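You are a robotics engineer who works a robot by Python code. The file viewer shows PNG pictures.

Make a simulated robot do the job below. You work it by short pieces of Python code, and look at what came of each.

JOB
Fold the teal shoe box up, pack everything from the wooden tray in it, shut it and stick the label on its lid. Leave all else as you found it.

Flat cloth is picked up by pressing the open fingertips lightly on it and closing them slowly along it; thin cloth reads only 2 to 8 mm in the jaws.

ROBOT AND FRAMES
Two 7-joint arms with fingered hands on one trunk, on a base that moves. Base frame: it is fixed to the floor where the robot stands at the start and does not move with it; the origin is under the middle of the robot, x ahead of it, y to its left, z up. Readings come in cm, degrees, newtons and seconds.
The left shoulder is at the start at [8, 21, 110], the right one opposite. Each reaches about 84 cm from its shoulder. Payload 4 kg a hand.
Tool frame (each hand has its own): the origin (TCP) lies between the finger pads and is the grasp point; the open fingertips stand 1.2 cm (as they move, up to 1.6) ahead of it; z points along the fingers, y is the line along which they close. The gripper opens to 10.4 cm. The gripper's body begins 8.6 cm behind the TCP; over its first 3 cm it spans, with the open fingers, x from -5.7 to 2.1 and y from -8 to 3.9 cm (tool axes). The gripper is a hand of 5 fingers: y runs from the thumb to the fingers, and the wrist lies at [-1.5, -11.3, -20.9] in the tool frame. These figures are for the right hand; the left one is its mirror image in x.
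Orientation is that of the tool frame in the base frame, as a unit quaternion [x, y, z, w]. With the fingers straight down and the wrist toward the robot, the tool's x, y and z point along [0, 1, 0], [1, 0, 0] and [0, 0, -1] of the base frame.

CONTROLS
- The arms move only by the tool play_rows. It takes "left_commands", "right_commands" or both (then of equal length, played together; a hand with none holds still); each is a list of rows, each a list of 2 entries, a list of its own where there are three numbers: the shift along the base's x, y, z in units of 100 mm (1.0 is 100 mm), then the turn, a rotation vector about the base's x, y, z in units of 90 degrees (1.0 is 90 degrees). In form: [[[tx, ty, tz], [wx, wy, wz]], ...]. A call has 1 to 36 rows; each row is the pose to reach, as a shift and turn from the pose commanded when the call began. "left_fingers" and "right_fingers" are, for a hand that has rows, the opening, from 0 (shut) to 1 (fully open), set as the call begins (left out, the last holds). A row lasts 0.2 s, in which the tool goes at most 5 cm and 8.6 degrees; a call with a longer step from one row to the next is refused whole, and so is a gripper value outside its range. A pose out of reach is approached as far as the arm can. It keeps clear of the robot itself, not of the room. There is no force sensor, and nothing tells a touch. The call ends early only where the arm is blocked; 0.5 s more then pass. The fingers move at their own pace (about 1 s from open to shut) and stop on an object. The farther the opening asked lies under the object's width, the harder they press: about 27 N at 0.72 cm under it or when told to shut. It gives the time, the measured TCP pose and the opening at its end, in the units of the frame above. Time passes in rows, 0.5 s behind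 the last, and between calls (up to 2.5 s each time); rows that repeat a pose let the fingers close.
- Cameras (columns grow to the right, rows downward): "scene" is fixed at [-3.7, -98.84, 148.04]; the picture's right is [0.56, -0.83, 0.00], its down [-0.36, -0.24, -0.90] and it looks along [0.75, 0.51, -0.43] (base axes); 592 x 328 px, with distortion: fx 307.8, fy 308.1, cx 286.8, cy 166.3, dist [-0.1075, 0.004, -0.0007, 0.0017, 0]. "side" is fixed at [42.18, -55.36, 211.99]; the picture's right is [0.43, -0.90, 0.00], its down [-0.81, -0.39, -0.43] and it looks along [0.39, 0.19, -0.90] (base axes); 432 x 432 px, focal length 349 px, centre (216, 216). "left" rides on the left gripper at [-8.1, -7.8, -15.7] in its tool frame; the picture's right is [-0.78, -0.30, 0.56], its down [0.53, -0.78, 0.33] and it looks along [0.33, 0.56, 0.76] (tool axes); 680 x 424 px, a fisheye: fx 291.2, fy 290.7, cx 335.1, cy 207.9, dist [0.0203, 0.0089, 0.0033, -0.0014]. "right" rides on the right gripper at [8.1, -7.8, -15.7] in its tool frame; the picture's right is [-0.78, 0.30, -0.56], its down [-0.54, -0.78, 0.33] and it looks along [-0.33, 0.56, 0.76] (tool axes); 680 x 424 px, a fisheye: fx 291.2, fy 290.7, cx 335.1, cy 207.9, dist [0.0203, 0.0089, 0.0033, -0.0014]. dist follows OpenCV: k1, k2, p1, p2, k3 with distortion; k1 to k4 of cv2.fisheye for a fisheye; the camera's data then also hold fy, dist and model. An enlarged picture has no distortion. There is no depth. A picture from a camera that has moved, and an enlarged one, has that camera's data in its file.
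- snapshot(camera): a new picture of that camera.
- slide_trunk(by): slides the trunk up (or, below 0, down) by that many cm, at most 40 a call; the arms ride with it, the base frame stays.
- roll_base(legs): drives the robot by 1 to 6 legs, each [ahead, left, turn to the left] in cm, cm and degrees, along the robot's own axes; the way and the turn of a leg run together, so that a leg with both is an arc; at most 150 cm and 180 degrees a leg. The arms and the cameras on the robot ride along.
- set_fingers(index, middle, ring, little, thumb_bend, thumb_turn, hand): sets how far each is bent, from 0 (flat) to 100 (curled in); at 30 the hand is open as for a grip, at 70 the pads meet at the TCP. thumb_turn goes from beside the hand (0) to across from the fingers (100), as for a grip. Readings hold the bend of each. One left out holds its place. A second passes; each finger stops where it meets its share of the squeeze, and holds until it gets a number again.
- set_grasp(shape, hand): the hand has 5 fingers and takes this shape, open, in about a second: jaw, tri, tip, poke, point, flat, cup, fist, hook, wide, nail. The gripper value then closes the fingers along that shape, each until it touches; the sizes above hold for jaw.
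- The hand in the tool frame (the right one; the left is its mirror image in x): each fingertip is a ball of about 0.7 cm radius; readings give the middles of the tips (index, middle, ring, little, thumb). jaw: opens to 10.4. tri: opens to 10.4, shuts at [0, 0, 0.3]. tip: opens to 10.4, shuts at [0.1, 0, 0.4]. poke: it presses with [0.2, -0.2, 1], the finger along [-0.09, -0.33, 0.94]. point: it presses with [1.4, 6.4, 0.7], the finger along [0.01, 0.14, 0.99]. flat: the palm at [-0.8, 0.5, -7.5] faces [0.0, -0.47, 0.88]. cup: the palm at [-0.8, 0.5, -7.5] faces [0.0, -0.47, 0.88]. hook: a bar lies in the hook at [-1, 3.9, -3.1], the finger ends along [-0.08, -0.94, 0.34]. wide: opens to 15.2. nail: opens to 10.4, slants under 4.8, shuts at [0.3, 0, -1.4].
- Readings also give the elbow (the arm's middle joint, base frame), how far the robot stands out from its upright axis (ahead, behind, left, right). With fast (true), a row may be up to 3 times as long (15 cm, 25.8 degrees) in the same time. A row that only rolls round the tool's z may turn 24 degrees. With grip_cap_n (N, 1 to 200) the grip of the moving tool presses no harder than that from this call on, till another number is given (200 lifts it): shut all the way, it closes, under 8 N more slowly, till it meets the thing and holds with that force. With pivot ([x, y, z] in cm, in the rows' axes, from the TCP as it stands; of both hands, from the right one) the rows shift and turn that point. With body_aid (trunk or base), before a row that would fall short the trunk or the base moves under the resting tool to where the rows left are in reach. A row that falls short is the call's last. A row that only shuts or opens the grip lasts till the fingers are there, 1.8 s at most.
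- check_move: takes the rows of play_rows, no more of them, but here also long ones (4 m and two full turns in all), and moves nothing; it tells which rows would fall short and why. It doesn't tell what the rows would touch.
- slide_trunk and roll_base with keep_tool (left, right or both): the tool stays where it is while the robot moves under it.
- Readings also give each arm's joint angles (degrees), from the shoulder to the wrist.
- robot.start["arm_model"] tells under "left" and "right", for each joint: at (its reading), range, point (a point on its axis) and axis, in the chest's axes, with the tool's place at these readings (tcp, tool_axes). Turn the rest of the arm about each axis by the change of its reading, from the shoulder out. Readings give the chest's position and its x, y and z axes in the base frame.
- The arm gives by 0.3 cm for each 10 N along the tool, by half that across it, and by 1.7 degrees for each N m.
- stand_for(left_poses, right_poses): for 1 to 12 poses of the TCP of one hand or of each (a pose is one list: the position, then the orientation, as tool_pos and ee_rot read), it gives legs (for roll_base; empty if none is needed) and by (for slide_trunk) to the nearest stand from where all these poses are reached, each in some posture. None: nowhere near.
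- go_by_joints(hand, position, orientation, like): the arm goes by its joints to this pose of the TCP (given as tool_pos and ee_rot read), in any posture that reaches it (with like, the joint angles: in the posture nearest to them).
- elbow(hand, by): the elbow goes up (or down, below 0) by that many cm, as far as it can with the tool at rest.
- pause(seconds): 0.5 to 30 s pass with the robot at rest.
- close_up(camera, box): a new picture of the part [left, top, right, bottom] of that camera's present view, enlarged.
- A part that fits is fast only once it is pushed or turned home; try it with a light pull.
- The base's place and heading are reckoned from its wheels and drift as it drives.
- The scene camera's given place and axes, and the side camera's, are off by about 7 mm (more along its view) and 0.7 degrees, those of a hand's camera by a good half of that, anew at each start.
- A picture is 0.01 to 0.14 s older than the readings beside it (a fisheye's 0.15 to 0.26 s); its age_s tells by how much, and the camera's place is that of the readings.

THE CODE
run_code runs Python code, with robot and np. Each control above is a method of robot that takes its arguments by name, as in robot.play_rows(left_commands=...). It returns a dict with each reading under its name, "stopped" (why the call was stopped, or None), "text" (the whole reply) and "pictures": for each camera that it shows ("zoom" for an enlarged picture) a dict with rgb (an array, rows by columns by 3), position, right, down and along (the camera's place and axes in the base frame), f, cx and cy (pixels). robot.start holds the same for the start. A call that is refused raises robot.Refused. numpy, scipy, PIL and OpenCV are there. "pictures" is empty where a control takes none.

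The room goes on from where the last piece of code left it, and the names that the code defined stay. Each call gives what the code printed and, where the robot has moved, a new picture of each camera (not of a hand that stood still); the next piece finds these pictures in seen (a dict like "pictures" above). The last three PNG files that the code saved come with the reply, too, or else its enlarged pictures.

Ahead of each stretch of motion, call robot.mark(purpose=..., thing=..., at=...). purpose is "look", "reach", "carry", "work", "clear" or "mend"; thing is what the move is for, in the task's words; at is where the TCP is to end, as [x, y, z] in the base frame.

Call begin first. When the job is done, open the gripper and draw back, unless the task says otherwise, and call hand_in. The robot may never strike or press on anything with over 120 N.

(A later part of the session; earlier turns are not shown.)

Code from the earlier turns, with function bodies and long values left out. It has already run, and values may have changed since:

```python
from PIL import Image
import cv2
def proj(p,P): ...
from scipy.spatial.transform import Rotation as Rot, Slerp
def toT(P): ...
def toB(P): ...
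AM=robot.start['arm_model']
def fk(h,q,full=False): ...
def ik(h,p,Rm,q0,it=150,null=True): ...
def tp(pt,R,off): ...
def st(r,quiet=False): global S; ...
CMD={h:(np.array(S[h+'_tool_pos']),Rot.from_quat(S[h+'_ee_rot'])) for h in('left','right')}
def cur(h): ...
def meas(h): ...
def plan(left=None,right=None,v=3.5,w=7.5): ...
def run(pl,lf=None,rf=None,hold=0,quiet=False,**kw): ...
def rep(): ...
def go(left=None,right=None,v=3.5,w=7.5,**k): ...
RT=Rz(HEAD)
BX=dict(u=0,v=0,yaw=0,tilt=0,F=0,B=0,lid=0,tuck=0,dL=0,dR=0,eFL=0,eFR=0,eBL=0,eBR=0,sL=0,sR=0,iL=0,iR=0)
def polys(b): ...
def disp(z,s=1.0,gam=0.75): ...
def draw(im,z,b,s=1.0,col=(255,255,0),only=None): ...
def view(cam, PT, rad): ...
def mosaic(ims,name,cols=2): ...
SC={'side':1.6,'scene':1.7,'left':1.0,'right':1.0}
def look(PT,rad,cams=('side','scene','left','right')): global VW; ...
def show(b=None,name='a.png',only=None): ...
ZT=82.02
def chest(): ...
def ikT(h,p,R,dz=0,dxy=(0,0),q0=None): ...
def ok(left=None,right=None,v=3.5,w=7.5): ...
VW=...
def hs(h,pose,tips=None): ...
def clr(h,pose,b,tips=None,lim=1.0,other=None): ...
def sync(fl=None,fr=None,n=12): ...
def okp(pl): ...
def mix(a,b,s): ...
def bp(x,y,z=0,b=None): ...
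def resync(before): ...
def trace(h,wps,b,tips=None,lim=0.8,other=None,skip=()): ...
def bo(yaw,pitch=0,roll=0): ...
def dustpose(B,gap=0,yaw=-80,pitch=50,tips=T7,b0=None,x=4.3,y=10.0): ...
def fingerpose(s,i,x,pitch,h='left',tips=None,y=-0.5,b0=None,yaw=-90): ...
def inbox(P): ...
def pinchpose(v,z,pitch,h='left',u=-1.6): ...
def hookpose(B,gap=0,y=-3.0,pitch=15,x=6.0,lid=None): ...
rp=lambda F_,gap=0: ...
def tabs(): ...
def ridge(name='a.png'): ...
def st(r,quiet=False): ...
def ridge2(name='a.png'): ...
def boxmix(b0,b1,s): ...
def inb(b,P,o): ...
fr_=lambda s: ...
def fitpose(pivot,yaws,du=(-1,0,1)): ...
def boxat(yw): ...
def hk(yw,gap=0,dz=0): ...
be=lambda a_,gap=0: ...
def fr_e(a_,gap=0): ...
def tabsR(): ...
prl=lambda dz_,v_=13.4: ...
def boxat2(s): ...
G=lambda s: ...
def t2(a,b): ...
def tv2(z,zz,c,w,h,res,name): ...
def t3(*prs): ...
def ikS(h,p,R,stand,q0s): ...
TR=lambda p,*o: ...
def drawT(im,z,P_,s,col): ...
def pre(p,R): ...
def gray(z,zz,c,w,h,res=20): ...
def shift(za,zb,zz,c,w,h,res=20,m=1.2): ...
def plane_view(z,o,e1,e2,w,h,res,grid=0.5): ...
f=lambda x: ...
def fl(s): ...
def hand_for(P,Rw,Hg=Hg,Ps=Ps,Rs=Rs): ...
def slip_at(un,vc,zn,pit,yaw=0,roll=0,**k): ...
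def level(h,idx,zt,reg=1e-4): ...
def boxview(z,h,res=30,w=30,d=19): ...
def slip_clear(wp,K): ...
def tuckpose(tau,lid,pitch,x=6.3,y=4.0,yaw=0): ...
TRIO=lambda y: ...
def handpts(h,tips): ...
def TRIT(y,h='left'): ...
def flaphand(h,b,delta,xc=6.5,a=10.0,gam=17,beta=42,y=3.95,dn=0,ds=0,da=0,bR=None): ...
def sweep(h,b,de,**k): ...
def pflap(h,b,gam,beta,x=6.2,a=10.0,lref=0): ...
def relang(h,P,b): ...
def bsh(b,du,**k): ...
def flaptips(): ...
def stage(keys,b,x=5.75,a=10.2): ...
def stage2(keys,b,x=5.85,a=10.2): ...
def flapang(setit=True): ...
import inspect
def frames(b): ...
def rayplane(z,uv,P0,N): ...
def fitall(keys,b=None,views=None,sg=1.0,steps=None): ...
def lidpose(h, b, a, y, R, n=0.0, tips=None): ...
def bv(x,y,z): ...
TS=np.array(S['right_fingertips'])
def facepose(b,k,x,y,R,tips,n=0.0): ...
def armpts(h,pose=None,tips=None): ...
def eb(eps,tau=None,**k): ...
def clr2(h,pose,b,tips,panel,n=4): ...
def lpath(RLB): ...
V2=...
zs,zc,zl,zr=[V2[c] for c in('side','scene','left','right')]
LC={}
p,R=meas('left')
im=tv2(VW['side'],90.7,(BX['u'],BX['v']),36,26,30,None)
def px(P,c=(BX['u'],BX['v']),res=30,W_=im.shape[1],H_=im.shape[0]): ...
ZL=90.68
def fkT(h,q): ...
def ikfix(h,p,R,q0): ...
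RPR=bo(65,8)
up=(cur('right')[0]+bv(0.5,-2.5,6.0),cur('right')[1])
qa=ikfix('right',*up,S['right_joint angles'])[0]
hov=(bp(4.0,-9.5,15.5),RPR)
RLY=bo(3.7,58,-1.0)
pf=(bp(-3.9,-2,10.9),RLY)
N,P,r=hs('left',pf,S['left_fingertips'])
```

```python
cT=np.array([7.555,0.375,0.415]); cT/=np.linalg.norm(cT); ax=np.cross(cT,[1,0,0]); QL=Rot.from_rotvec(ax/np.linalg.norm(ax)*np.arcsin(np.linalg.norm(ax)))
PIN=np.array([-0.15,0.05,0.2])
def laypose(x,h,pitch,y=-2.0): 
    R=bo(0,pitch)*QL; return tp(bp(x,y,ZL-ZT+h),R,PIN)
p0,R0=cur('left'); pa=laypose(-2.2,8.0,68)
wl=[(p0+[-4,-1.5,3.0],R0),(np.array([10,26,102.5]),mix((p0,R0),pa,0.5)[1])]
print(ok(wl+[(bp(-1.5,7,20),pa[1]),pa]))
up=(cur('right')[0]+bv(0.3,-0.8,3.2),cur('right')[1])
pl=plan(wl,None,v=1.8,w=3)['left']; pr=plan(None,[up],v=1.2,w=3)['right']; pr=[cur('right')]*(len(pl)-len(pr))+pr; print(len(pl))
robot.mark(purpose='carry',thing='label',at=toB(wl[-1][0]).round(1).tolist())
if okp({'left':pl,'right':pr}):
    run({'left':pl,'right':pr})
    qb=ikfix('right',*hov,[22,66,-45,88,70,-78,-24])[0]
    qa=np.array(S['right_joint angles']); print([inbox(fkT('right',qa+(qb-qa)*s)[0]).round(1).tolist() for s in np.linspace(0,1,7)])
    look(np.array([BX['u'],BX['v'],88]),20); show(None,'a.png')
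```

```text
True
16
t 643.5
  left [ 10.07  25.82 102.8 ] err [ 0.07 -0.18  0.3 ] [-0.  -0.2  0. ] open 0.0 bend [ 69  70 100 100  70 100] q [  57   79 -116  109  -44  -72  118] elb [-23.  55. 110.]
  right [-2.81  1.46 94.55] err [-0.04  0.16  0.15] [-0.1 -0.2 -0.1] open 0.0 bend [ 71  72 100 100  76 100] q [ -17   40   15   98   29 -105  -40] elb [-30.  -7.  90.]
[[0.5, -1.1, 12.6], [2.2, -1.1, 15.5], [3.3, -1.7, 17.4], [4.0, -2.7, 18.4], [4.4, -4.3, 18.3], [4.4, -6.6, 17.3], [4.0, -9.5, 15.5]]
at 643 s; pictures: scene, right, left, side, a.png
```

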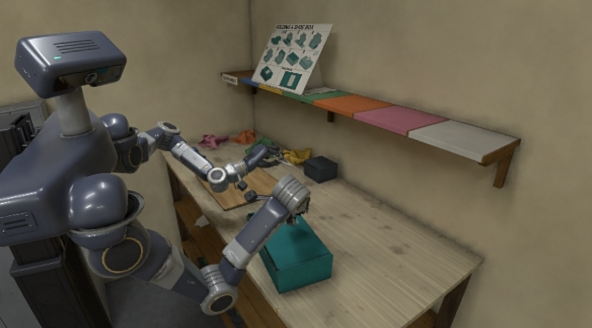

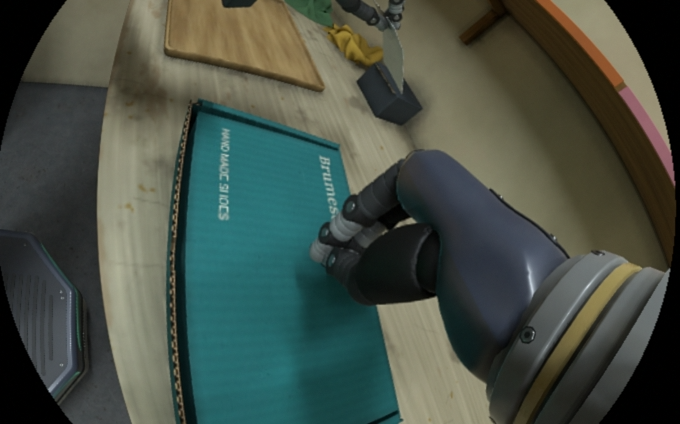

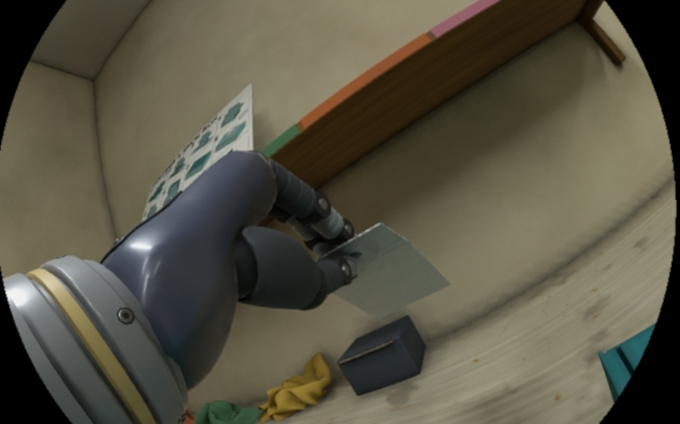

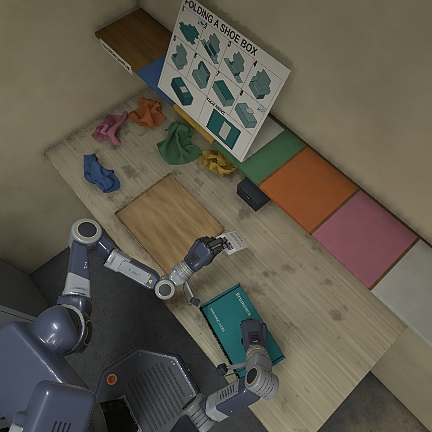

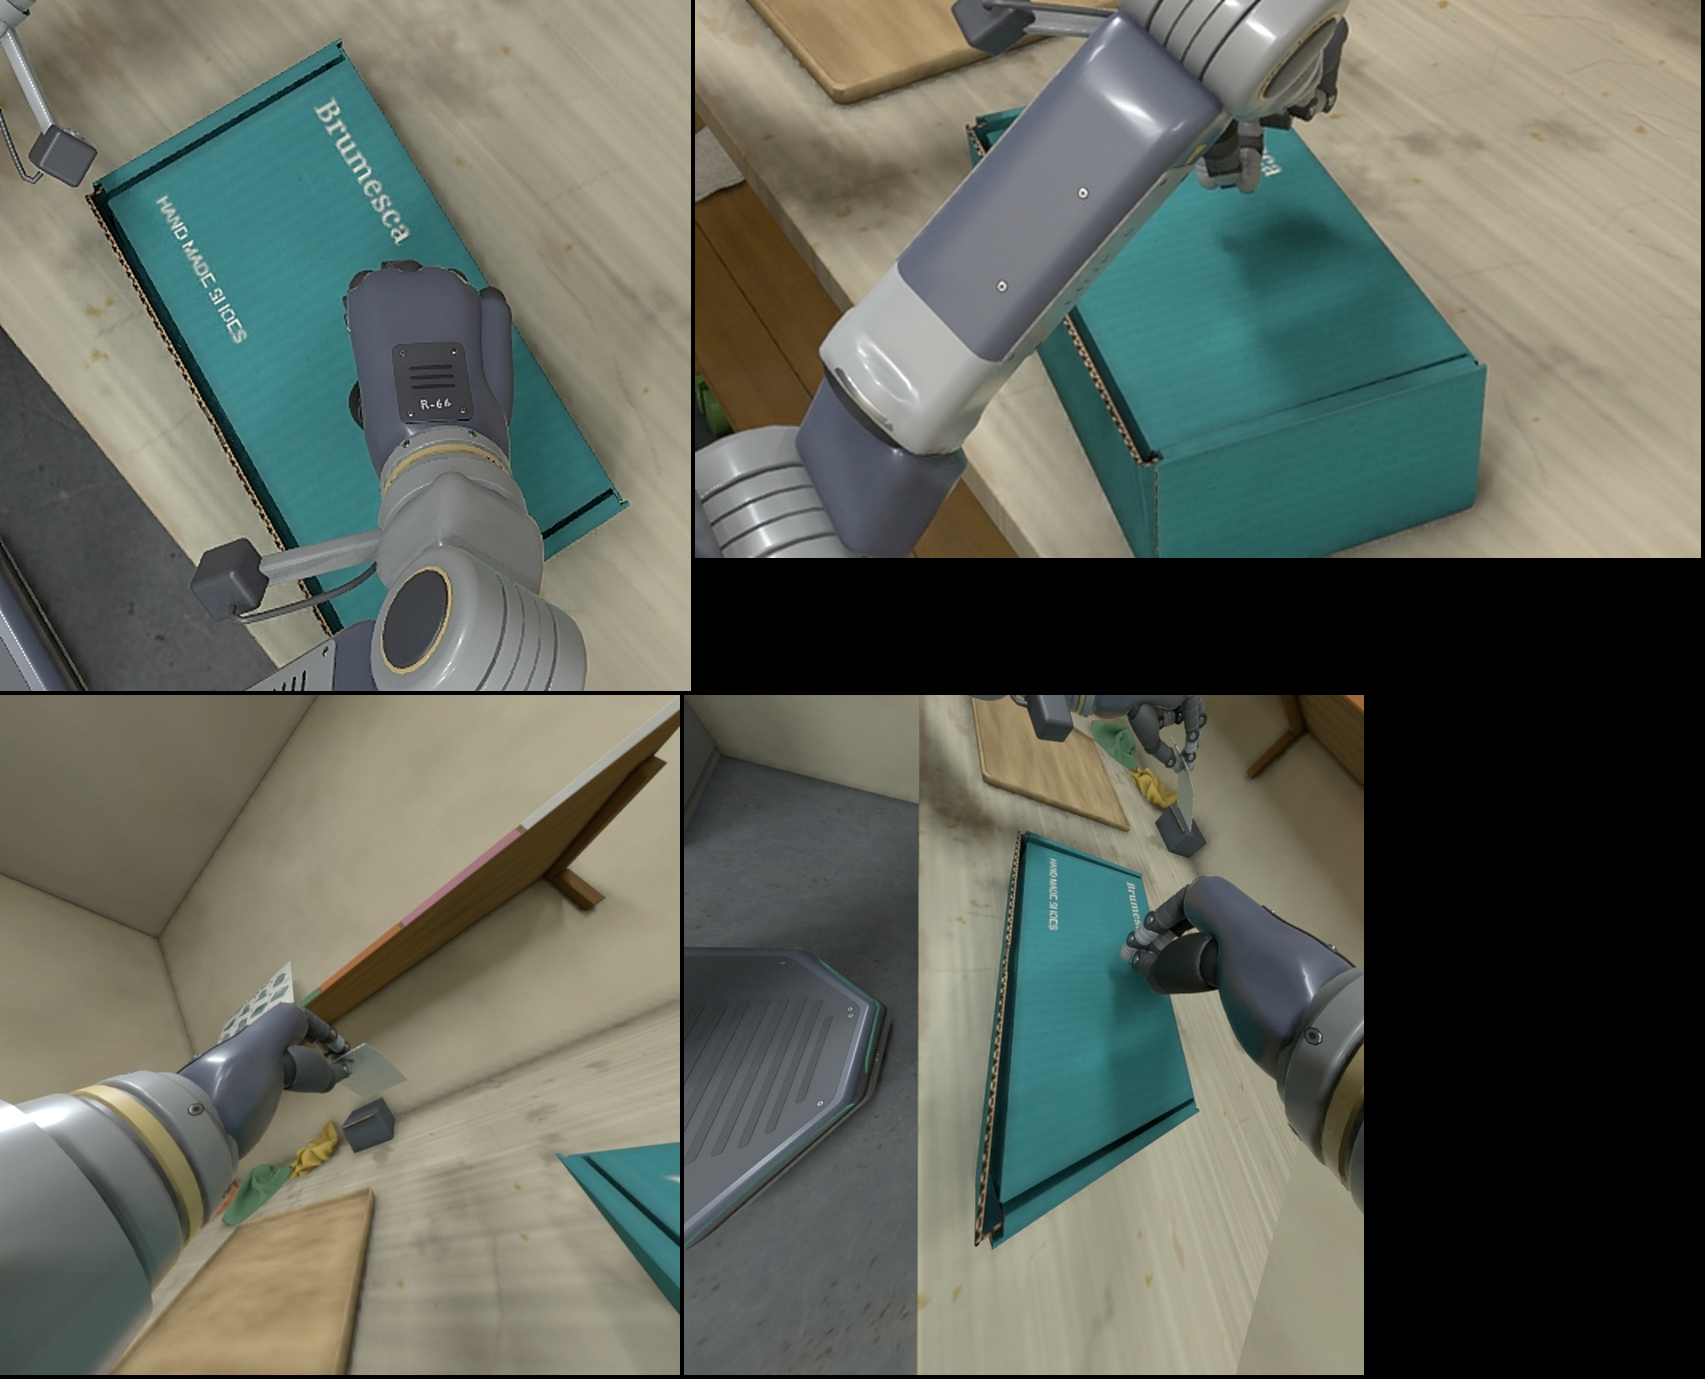

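```python
robot.mark(purpose='reach',thing='label (to press it on the lid)',at=toB(hov[0]).round(1).tolist())
r=robot.go_by_joints(hand='right',position=toB(hov[0]).tolist(),orientation=(RT*hov[1]).as_quat().tolist(),like=qb.tolist()); st(r)
CMD['right']=(toB(hov[0]),RT*hov[1]); rep()
pa=laypose(-2.2,7.6,68)
wl=[(bp(-1.0,8,19.0),mix(cur('left'),pa,0.8)[1]),pa]
g=trace('left',wl,BX,S['left_fingertips'],lim=1.5,other=armpts('right')); print(g, S['right_elbow'] if 'right_elbow' in S else '')
robot.mark(purpose='carry',thing='label',at=toB(pa[0]).round(1).tolist())
if r['stopped'] is None and g and ok(wl):
    go(wl,None,v=1.8,w=3)
    V2={c:view(c,bp(0,-2,12),15 if c in('side','scene') else 11) for c in('side','scene','left','right')}
    mosaic([disp(V2[c],SC[c]) for c in V2],'a.png')
```

```text
t 645.8 stopped: None
  left T [ 10.09  25.77 102.7 ] open 0.0 tri q [  57   79 -116  109  -44  -72  118] elb [-23.  55. 110.]
  right T [-1.09 -7.56 97.4 ] open 0.0 tri q [ 36  58 -46  89  73 -87 -28] elb [-31. -28.  98.]
t 645.8
  left [ 10.09  25.77 102.7 ] err [ 0.09 -0.23  0.2 ] [ 0.1 -0.1  0.1] open 0.0 bend [ 69  70 100 100  70 100] q [  57   79 -116  109  -44  -72  118] elb [-23.  55. 110.]
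  right [-1.09 -7.56 97.4 ] err [ 0.09 -0.1  -0.12] [0.1 0.1 0.1] open 0.0 bend [ 71  72 100 100  76 100] q [ 36  58 -46  89  73 -87 -28] elb [-31. -28.  98.]
True [21.91, -74.07, 98.26]
t 650.8
  left [-5.91  1.14 98.36] err [ 0.03 -0.17  0.06] [-0.1 -0.2 -0.5] open 0.0 bend [ 70  70 100 100  70 100] q [  10   46 -103  102  -61  -99   90] elb [-20.  34.  95.]
  right [-1.2  -7.65 97.44] err [-0.02 -0.19 -0.08] [-0.1  0.1 -0. ] open 0.0 bend [ 71  72 100 100  76 100] q [ 36  58 -46  89  73 -87 -29] elb [-31. -28.  98.]
at 651 s; pictures: scene, right, left, side, a.png
```

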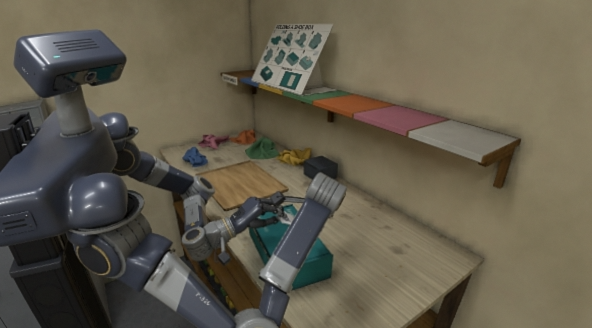

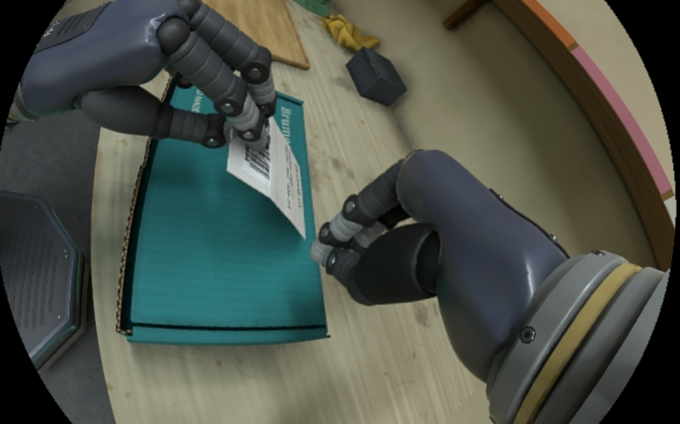

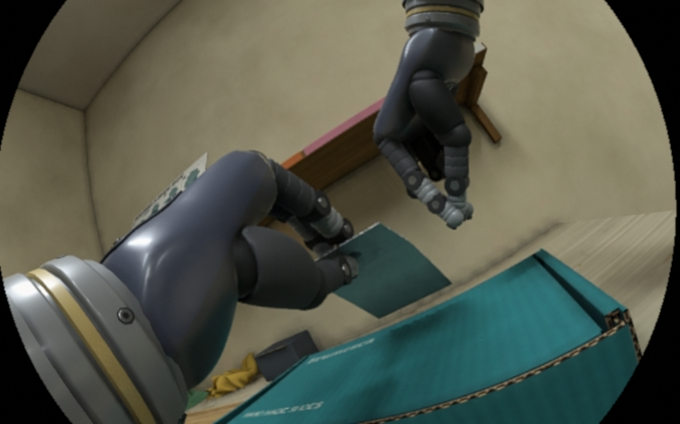

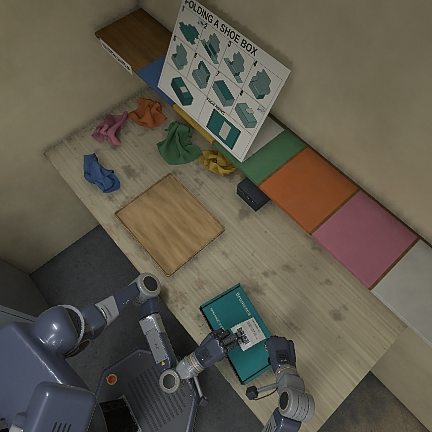

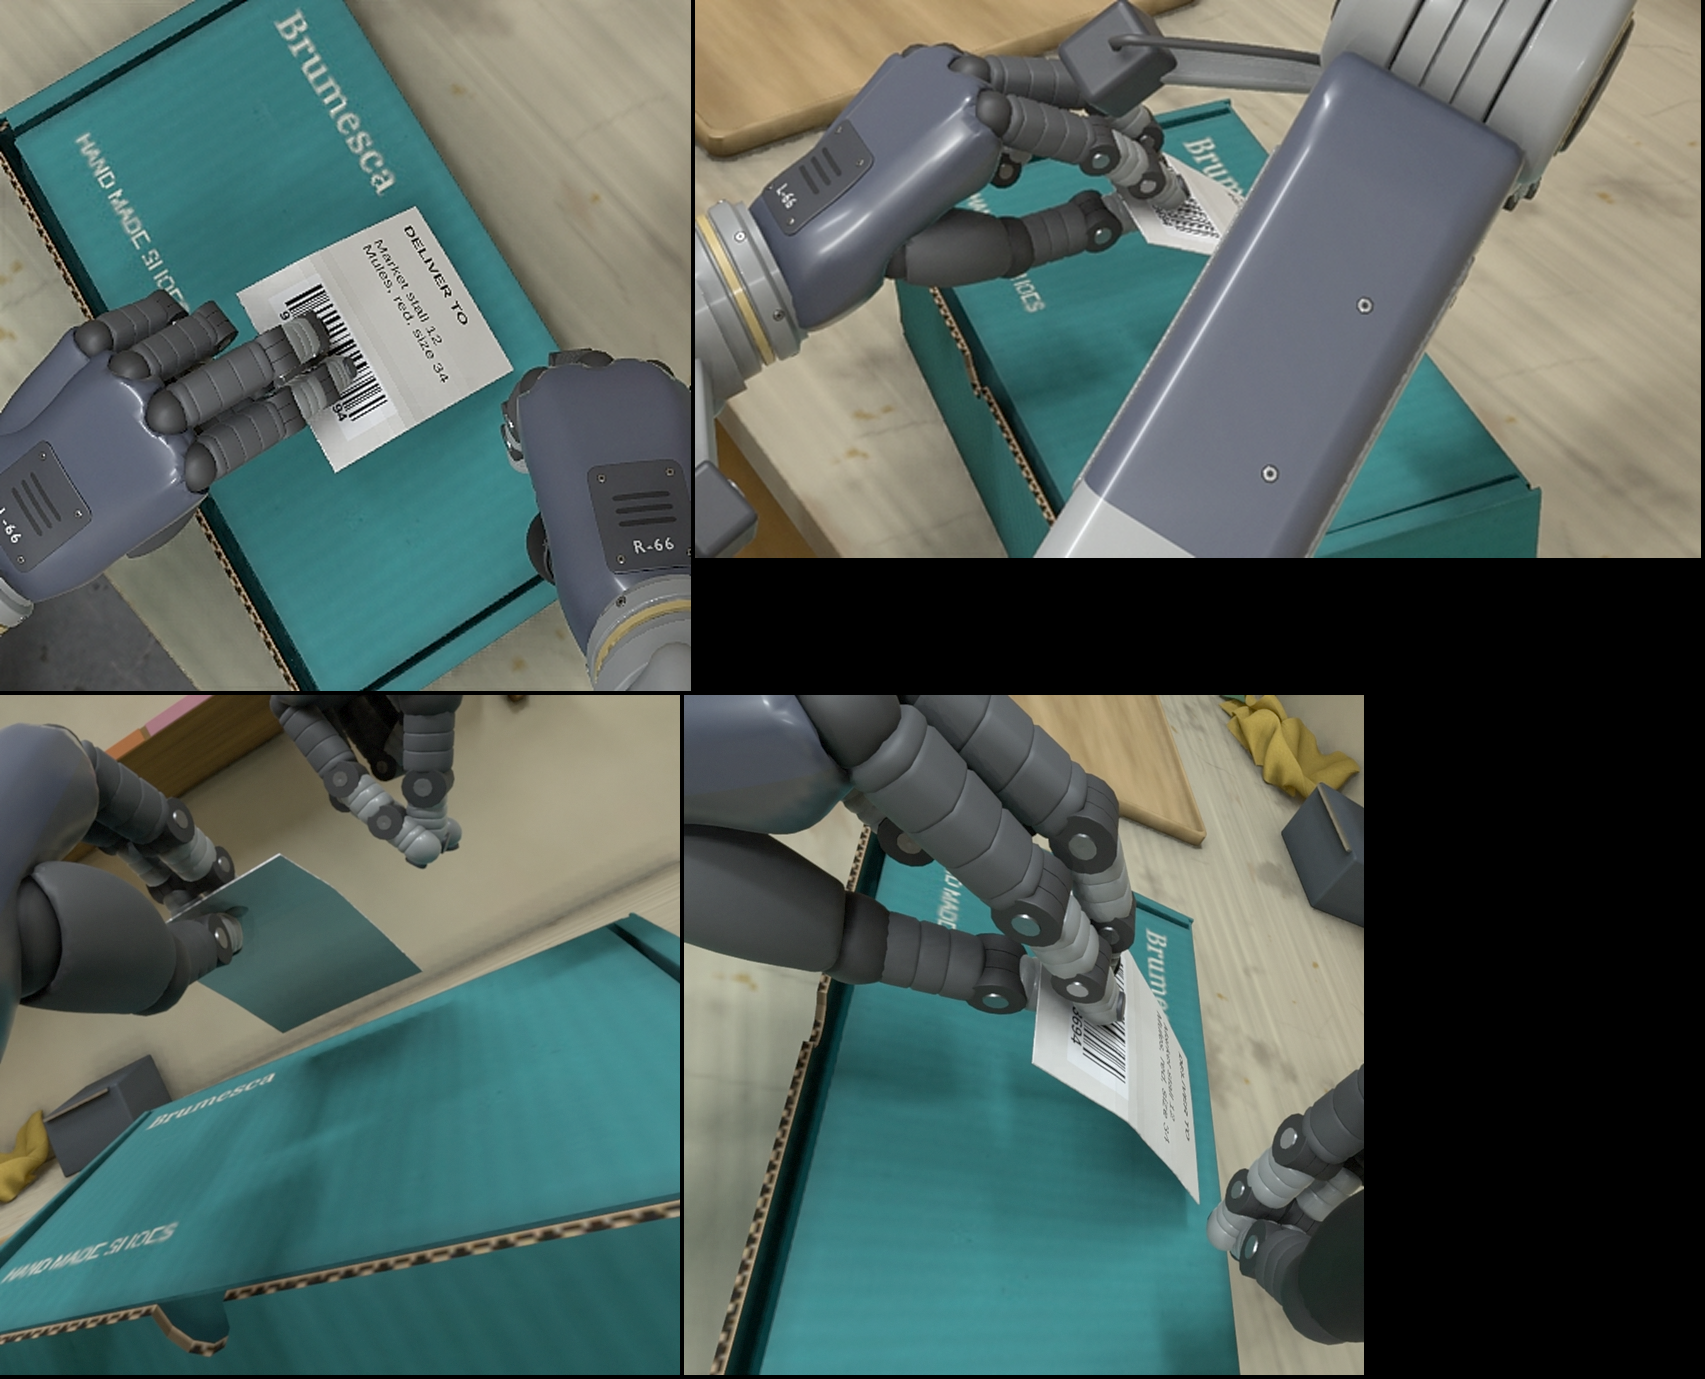

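```python
zs,zc,zl,zr=[V2[c] for c in('side','scene','left','right')]
LC={}
LC['fl']=t3((zs,(416,206),1.6),(zl,(283,338),1.0))
LC['fr']=t3((zs,(513,370),1.6),(zl,(422,276),1.0),(zr,(515,510),1.0))
LC['nr']=t3((zs,(335,473),1.6),(zl,(280,158),1.0),(zr,(348,367),1.0),(zc,(452,245),1.7))
LC['wallBR']=t3((zl,(629,218),1.0),(zc,(846,488),1.7))
LC['notchL']=t3((zl,(155,610),1.0),(zr,(137,288),1.0))
LC['notchR']=t3((zl,(226,600),1.0),(zr,(122,350),1.0))
for k,v in LC.items(): print(k,inbox(v[0]).round(2),v[1])
print('side only',[inbox(rayplane(zs,np.array(uv)/1.6,np.array([0,0,z_]),np.array([0,0,1.]))).round(2) for uv,z_ in(((237,294),LC['nr'][0][2]),((335,473),LC['nr'][0][2]))])
look(np.array([BX['u'],BX['v'],88]),20)
im=tv2(VW['side'],90.7,(BX['u'],BX['v']),36,26,30,None)
def px(P,c=(BX['u'],BX['v']),res=30,W_=im.shape[1],H_=im.shape[0]): return (int(W_/2-(P[1]-c[1])*res),int(H_/2-(P[0]-c[0])*res))
for k in('lid','rL','rR'):
    Q=polys(BX)[k]
    for i in range(len(Q)): cv2.line(im,px(Q[i]),px(Q[(i+1)%len(Q)]),(255,255,0),1)
Image.fromarray(im).save('a.png')
mosaic([draw(disp(V2[c],SC[c]),V2[c],BX,SC[c],only=('lid','F','rR','rL')) for c in V2],'b.png')
```

```text
fl [ 5.69  1.67 10.16] [0.0, 0.0]
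fr [ 5.58 -5.99 10.23] [0.05, 0.07, 0.12]
nr [-3.6  -5.85 16.97] [0.05, 0.03, 0.09, 0.03]
wallBR [  8.28 -14.05   8.65] [0.05, 0.05]
notchL [-8.68  1.06  8.67] [0.11, 0.11]
notchR [-8.7  -1.36  8.55] [0.1, 0.1]
side only [array([-3.42,  1.77, 16.97]), array([-3.56, -5.82, 16.97])]
at 651 s; pictures: a.png, b.png
```

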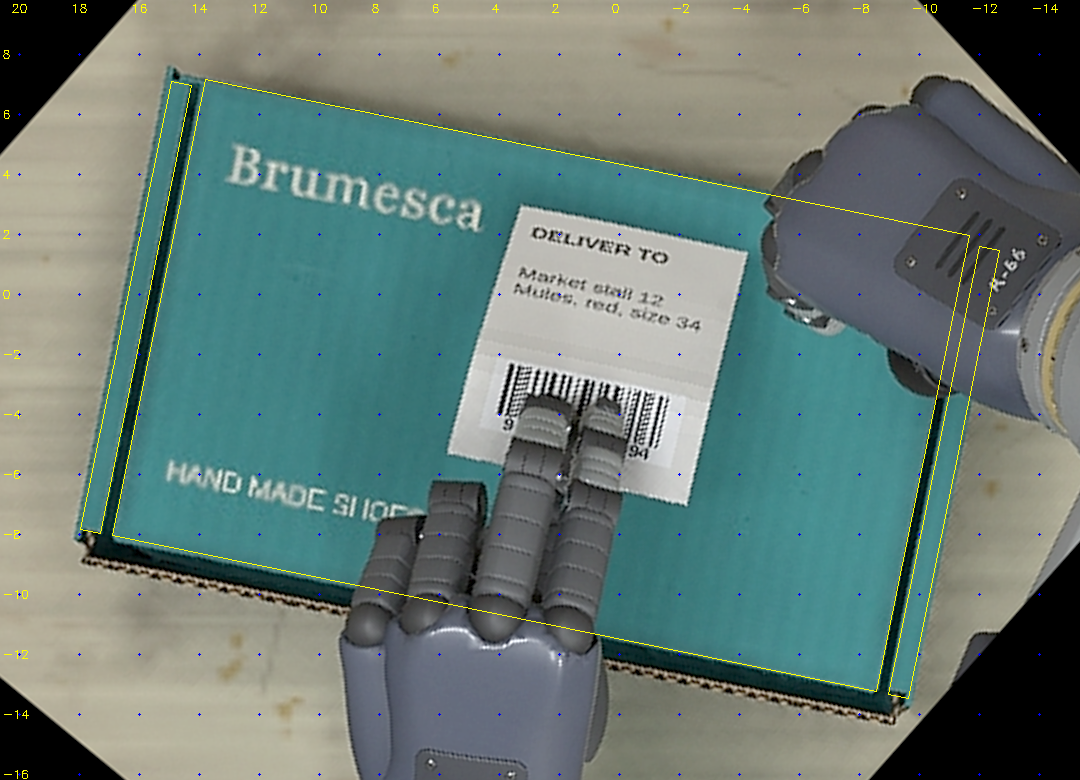

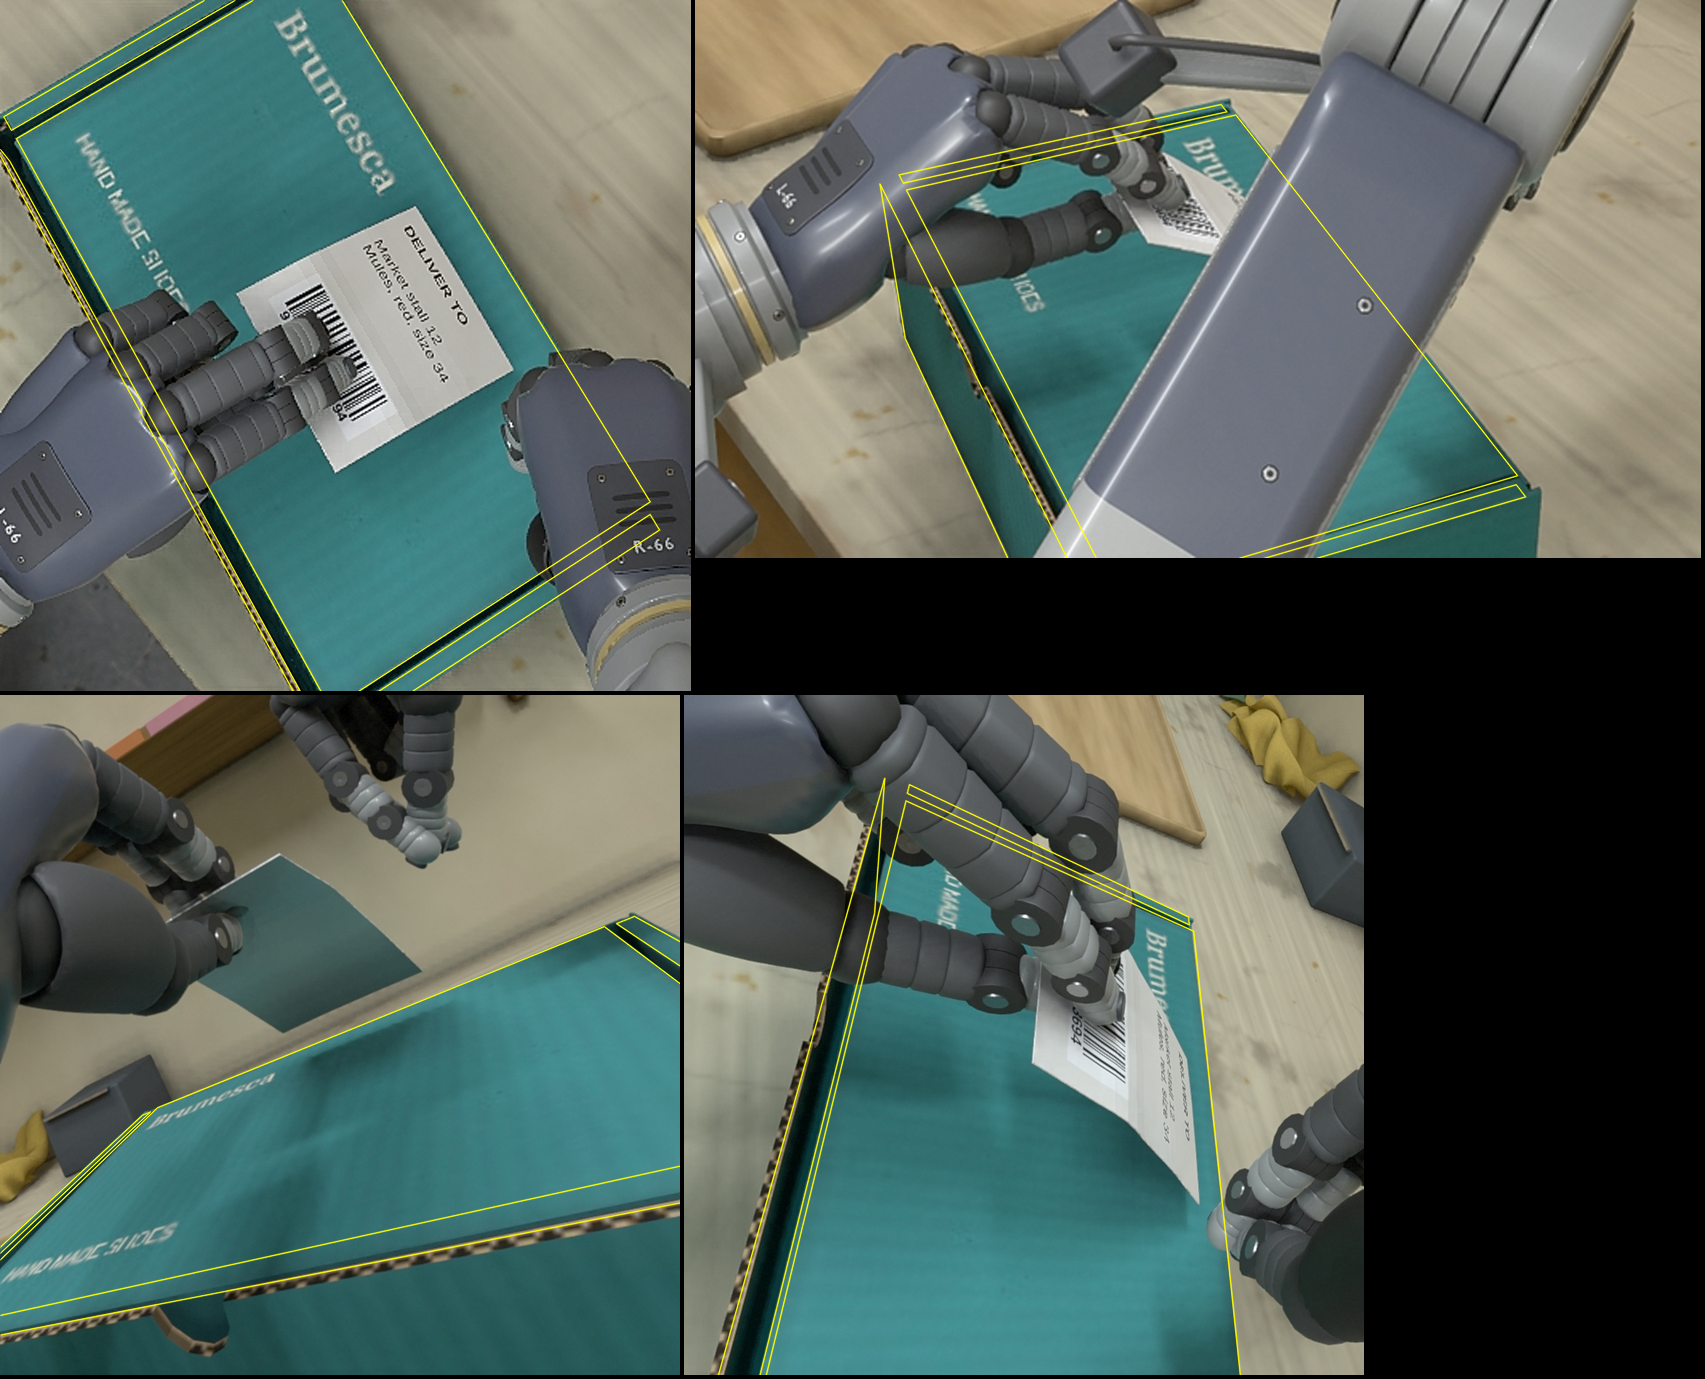

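```python
def laypose(x,h,pitch,y=-1.85): 
    R=bo(0.7,pitch)*QL; return tp(bp(x,y,ZL-ZT+h),R,PIN)
BX['lid']=91.3
wl=[laypose(-2.05,6.0,68),laypose(-3.15,4.1,64),laypose(-3.65,1.95,58)]
TS=np.array(S['right_fingertips'])
def presspose(x,y,n): return facepose(BX,'lid',7.9-x,y,RPR,TS,n=n)
wr=[presspose(3.9,-5.5,4.0),presspose(3.9,-2,1.3)]
pl=plan(wl,None,v=0.7,w=2)['left']; pr=plan(None,wr,v=1.5,w=3)['right']; print(len(pl),len(pr))
m=len(pl)+3; pl=pl+[pl[-1]]*3; pr=[cur('right')]*(m-len(pr))+pr
bad=False
for i in range(m):
    s=clr('left',pl[i],BX,S['left_fingertips'],0.8,armpts('right',pr[i]))
    if s: print(i,s); bad|=' -' in s
robot.mark(purpose='carry',thing='label',at=toB(wl[-1][0]).round(1).tolist())
if not bad and okp({'left':pl,'right':pr}):
    run({'left':pl,'right':pr})
    V2={c:view(c,bp(0,-2,10),13 if c in('side','scene') else 9) for c in('side','scene','left','right')}
    def labrect(im,z,s):
        Q=[bp(x,y,8.6) for x,y in((5.75,1.8),(5.75,-5.8),(-5.75,-5.8),(-5.75,1.8))]; uv=(proj(z,toB(np.array(Q)))+0.5)*s-0.5
        im=im.copy()
        for p_ in uv: cv2.circle(im,tuple(p_.round().astype(int)),4,(255,0,0),1)
        return im
    mosaic([labrect(disp(V2[c],SC[c]),V2[c],SC[c]) for c in V2],'a.png')
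```

```text
11 7
8 F:thB 0.7o
9 F:thB 0.4o
10 F:thB 0.2o, lid:thD 0.7o, tuck:thD 0.7o
11 F:thB 0.2o, lid:thD 0.7o, tuck:thD 0.7o
12 F:thB 0.2o, lid:thD 0.7o, tuck:thD 0.7o
13 F:thB 0.2o, lid:thD 0.7o, tuck:thD 0.7o
t 654.8
  left [-7.32  1.59 92.84] err [ 0.   -0.15  0.15] [ 0.1 -0.4 -0.2] open 0.0 bend [ 70  70 100 100  70 100] q [  11   40 -104  102  -56  -99   90] elb [-22.  35.  92.]
  right [ 0.1  -0.3  93.06] err [ 0.04 -0.09  0.08] [-0.1  0.1 -0. ] open 0.0 bend [ 71  72 100 100  76 100] q [ 28  54 -50  88  64 -79 -24] elb [-30. -25.  96.]
at 655 s; pictures: scene, right, left, side, a.png
```

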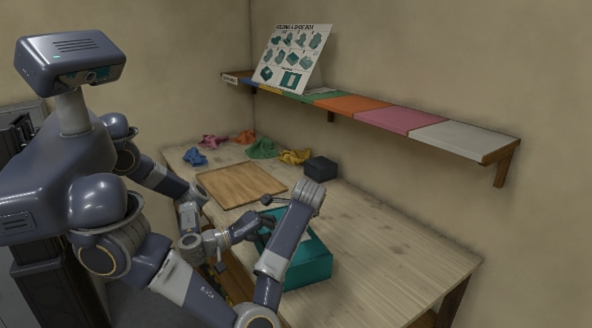

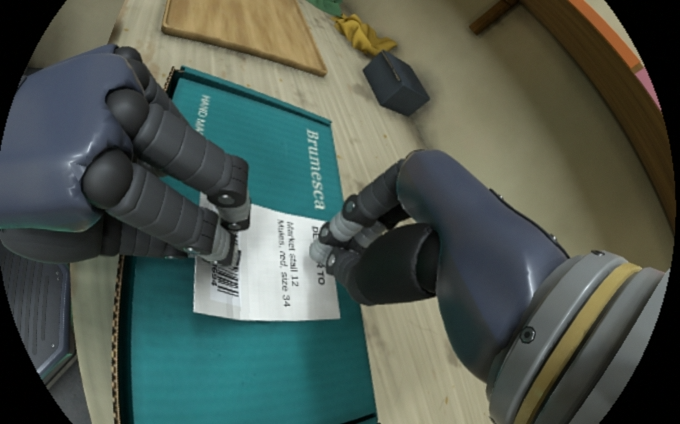

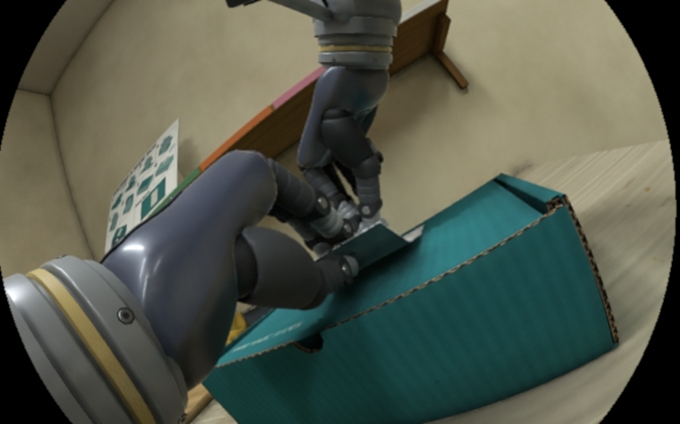

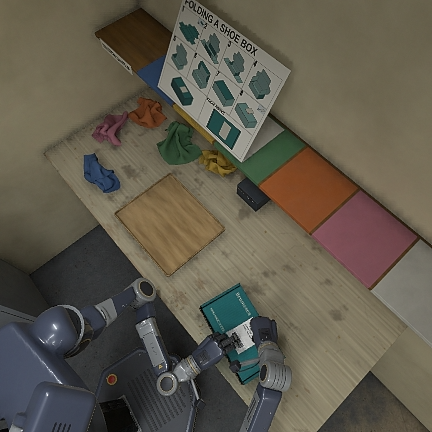

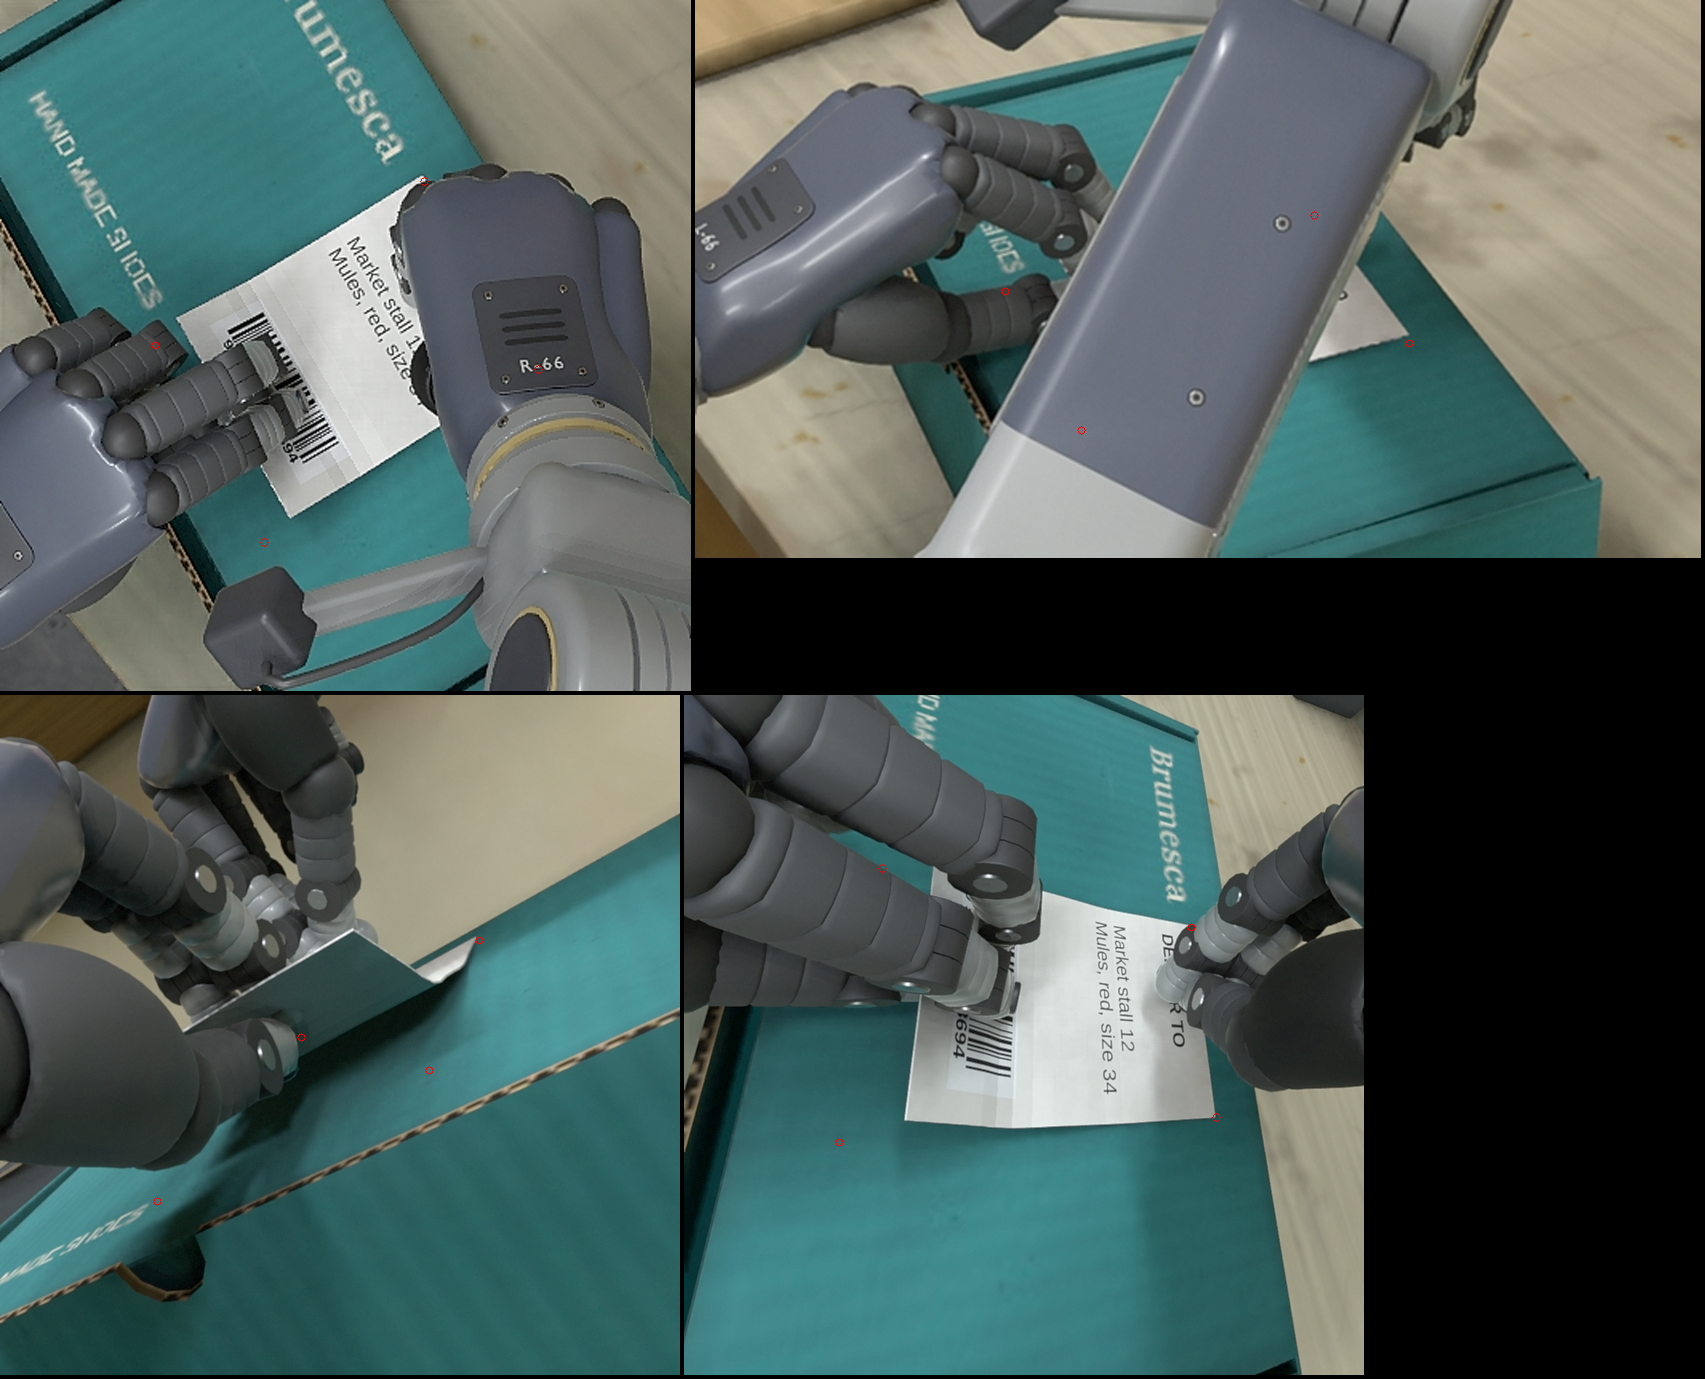

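```python
pp1=presspose(3.9,-2,-0.55)
robot.mark(purpose='work',thing='label',at=toB(pp1[0]).round(1).tolist())
go(None,[pp1],v=0.6,w=2,hold=1)
p0,R0=cur('left'); yT=R0.apply([0,1,0])
w1=[(p0+0.85*yT+bv(-0.3,0,0.1),R0)]
w2=[(p0+0.85*yT+bv(-4.5,0.3,0.6),R0),(p0+bv(-6.5,9,5.5),R0)]
oR=armpts('right')
g=trace('left',w2,BX,TRIT(1.65,'left'),lim=0.5,other=oR); print(g)
robot.mark(purpose='clear',thing='label',at=toB(w2[-1][0]).round(1).tolist())
if ok(w1+w2):
    run({'left':plan(w1,None,v=0.5,w=2)['left']},lf=0.16,quiet=True)
    go(w2,None,v=1.5,w=3)
V2={c:view(c,bp(0,-2,10),13 if c in('side','scene') else 9) for c in('side','scene','left','right')}
mosaic([labrect(disp(V2[c],SC[c]),V2[c],SC[c]) for c in V2],'a.png')
```

```text
t 656.1
  left [-7.33  1.63 92.85] err [-0.   -0.11  0.16] [ 0.1 -0.4 -0.2] open 0.0 bend [ 70  70 100 100  70 100] q [  11   40 -104  101  -56  -98   90] elb [-22.  35.  92.]
  right [ 0.09 -0.04 91.89] err [-0.01  0.17  0.76] [ 0.3 -0.3  0.1] open 0.0 bend [ 71  72 100 100  76 100] q [ 28  51 -50  88  64 -77 -26] elb [-30. -24.  96.]
   l 0 / 9 F:thD -0.1o, lid:thD 0.0o, tuck:thD 0.1o
   l 1 / 9 F:thD 0.3o
False
t 660.3
  left [-11.88  11.64  98.28] err [ 0.01 -0.21  0.09] [-0.  -0.4 -0.1] open 1.76 bend [ 63  64  95  96  62 100] q [  40   39 -126  128  -66 -100   79] elb [-26.  44.  92.]
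  right [ 0.1  -0.03 91.91] err [-0.    0.19  0.78] [ 0.2 -0.2 -0.1] open 0.0 bend [ 71  72 100 100  76 100] q [ 28  52 -50  88  64 -78 -26] elb [-30. -24.  96.]
at 660 s; pictures: scene, right, left, side, a.png
```

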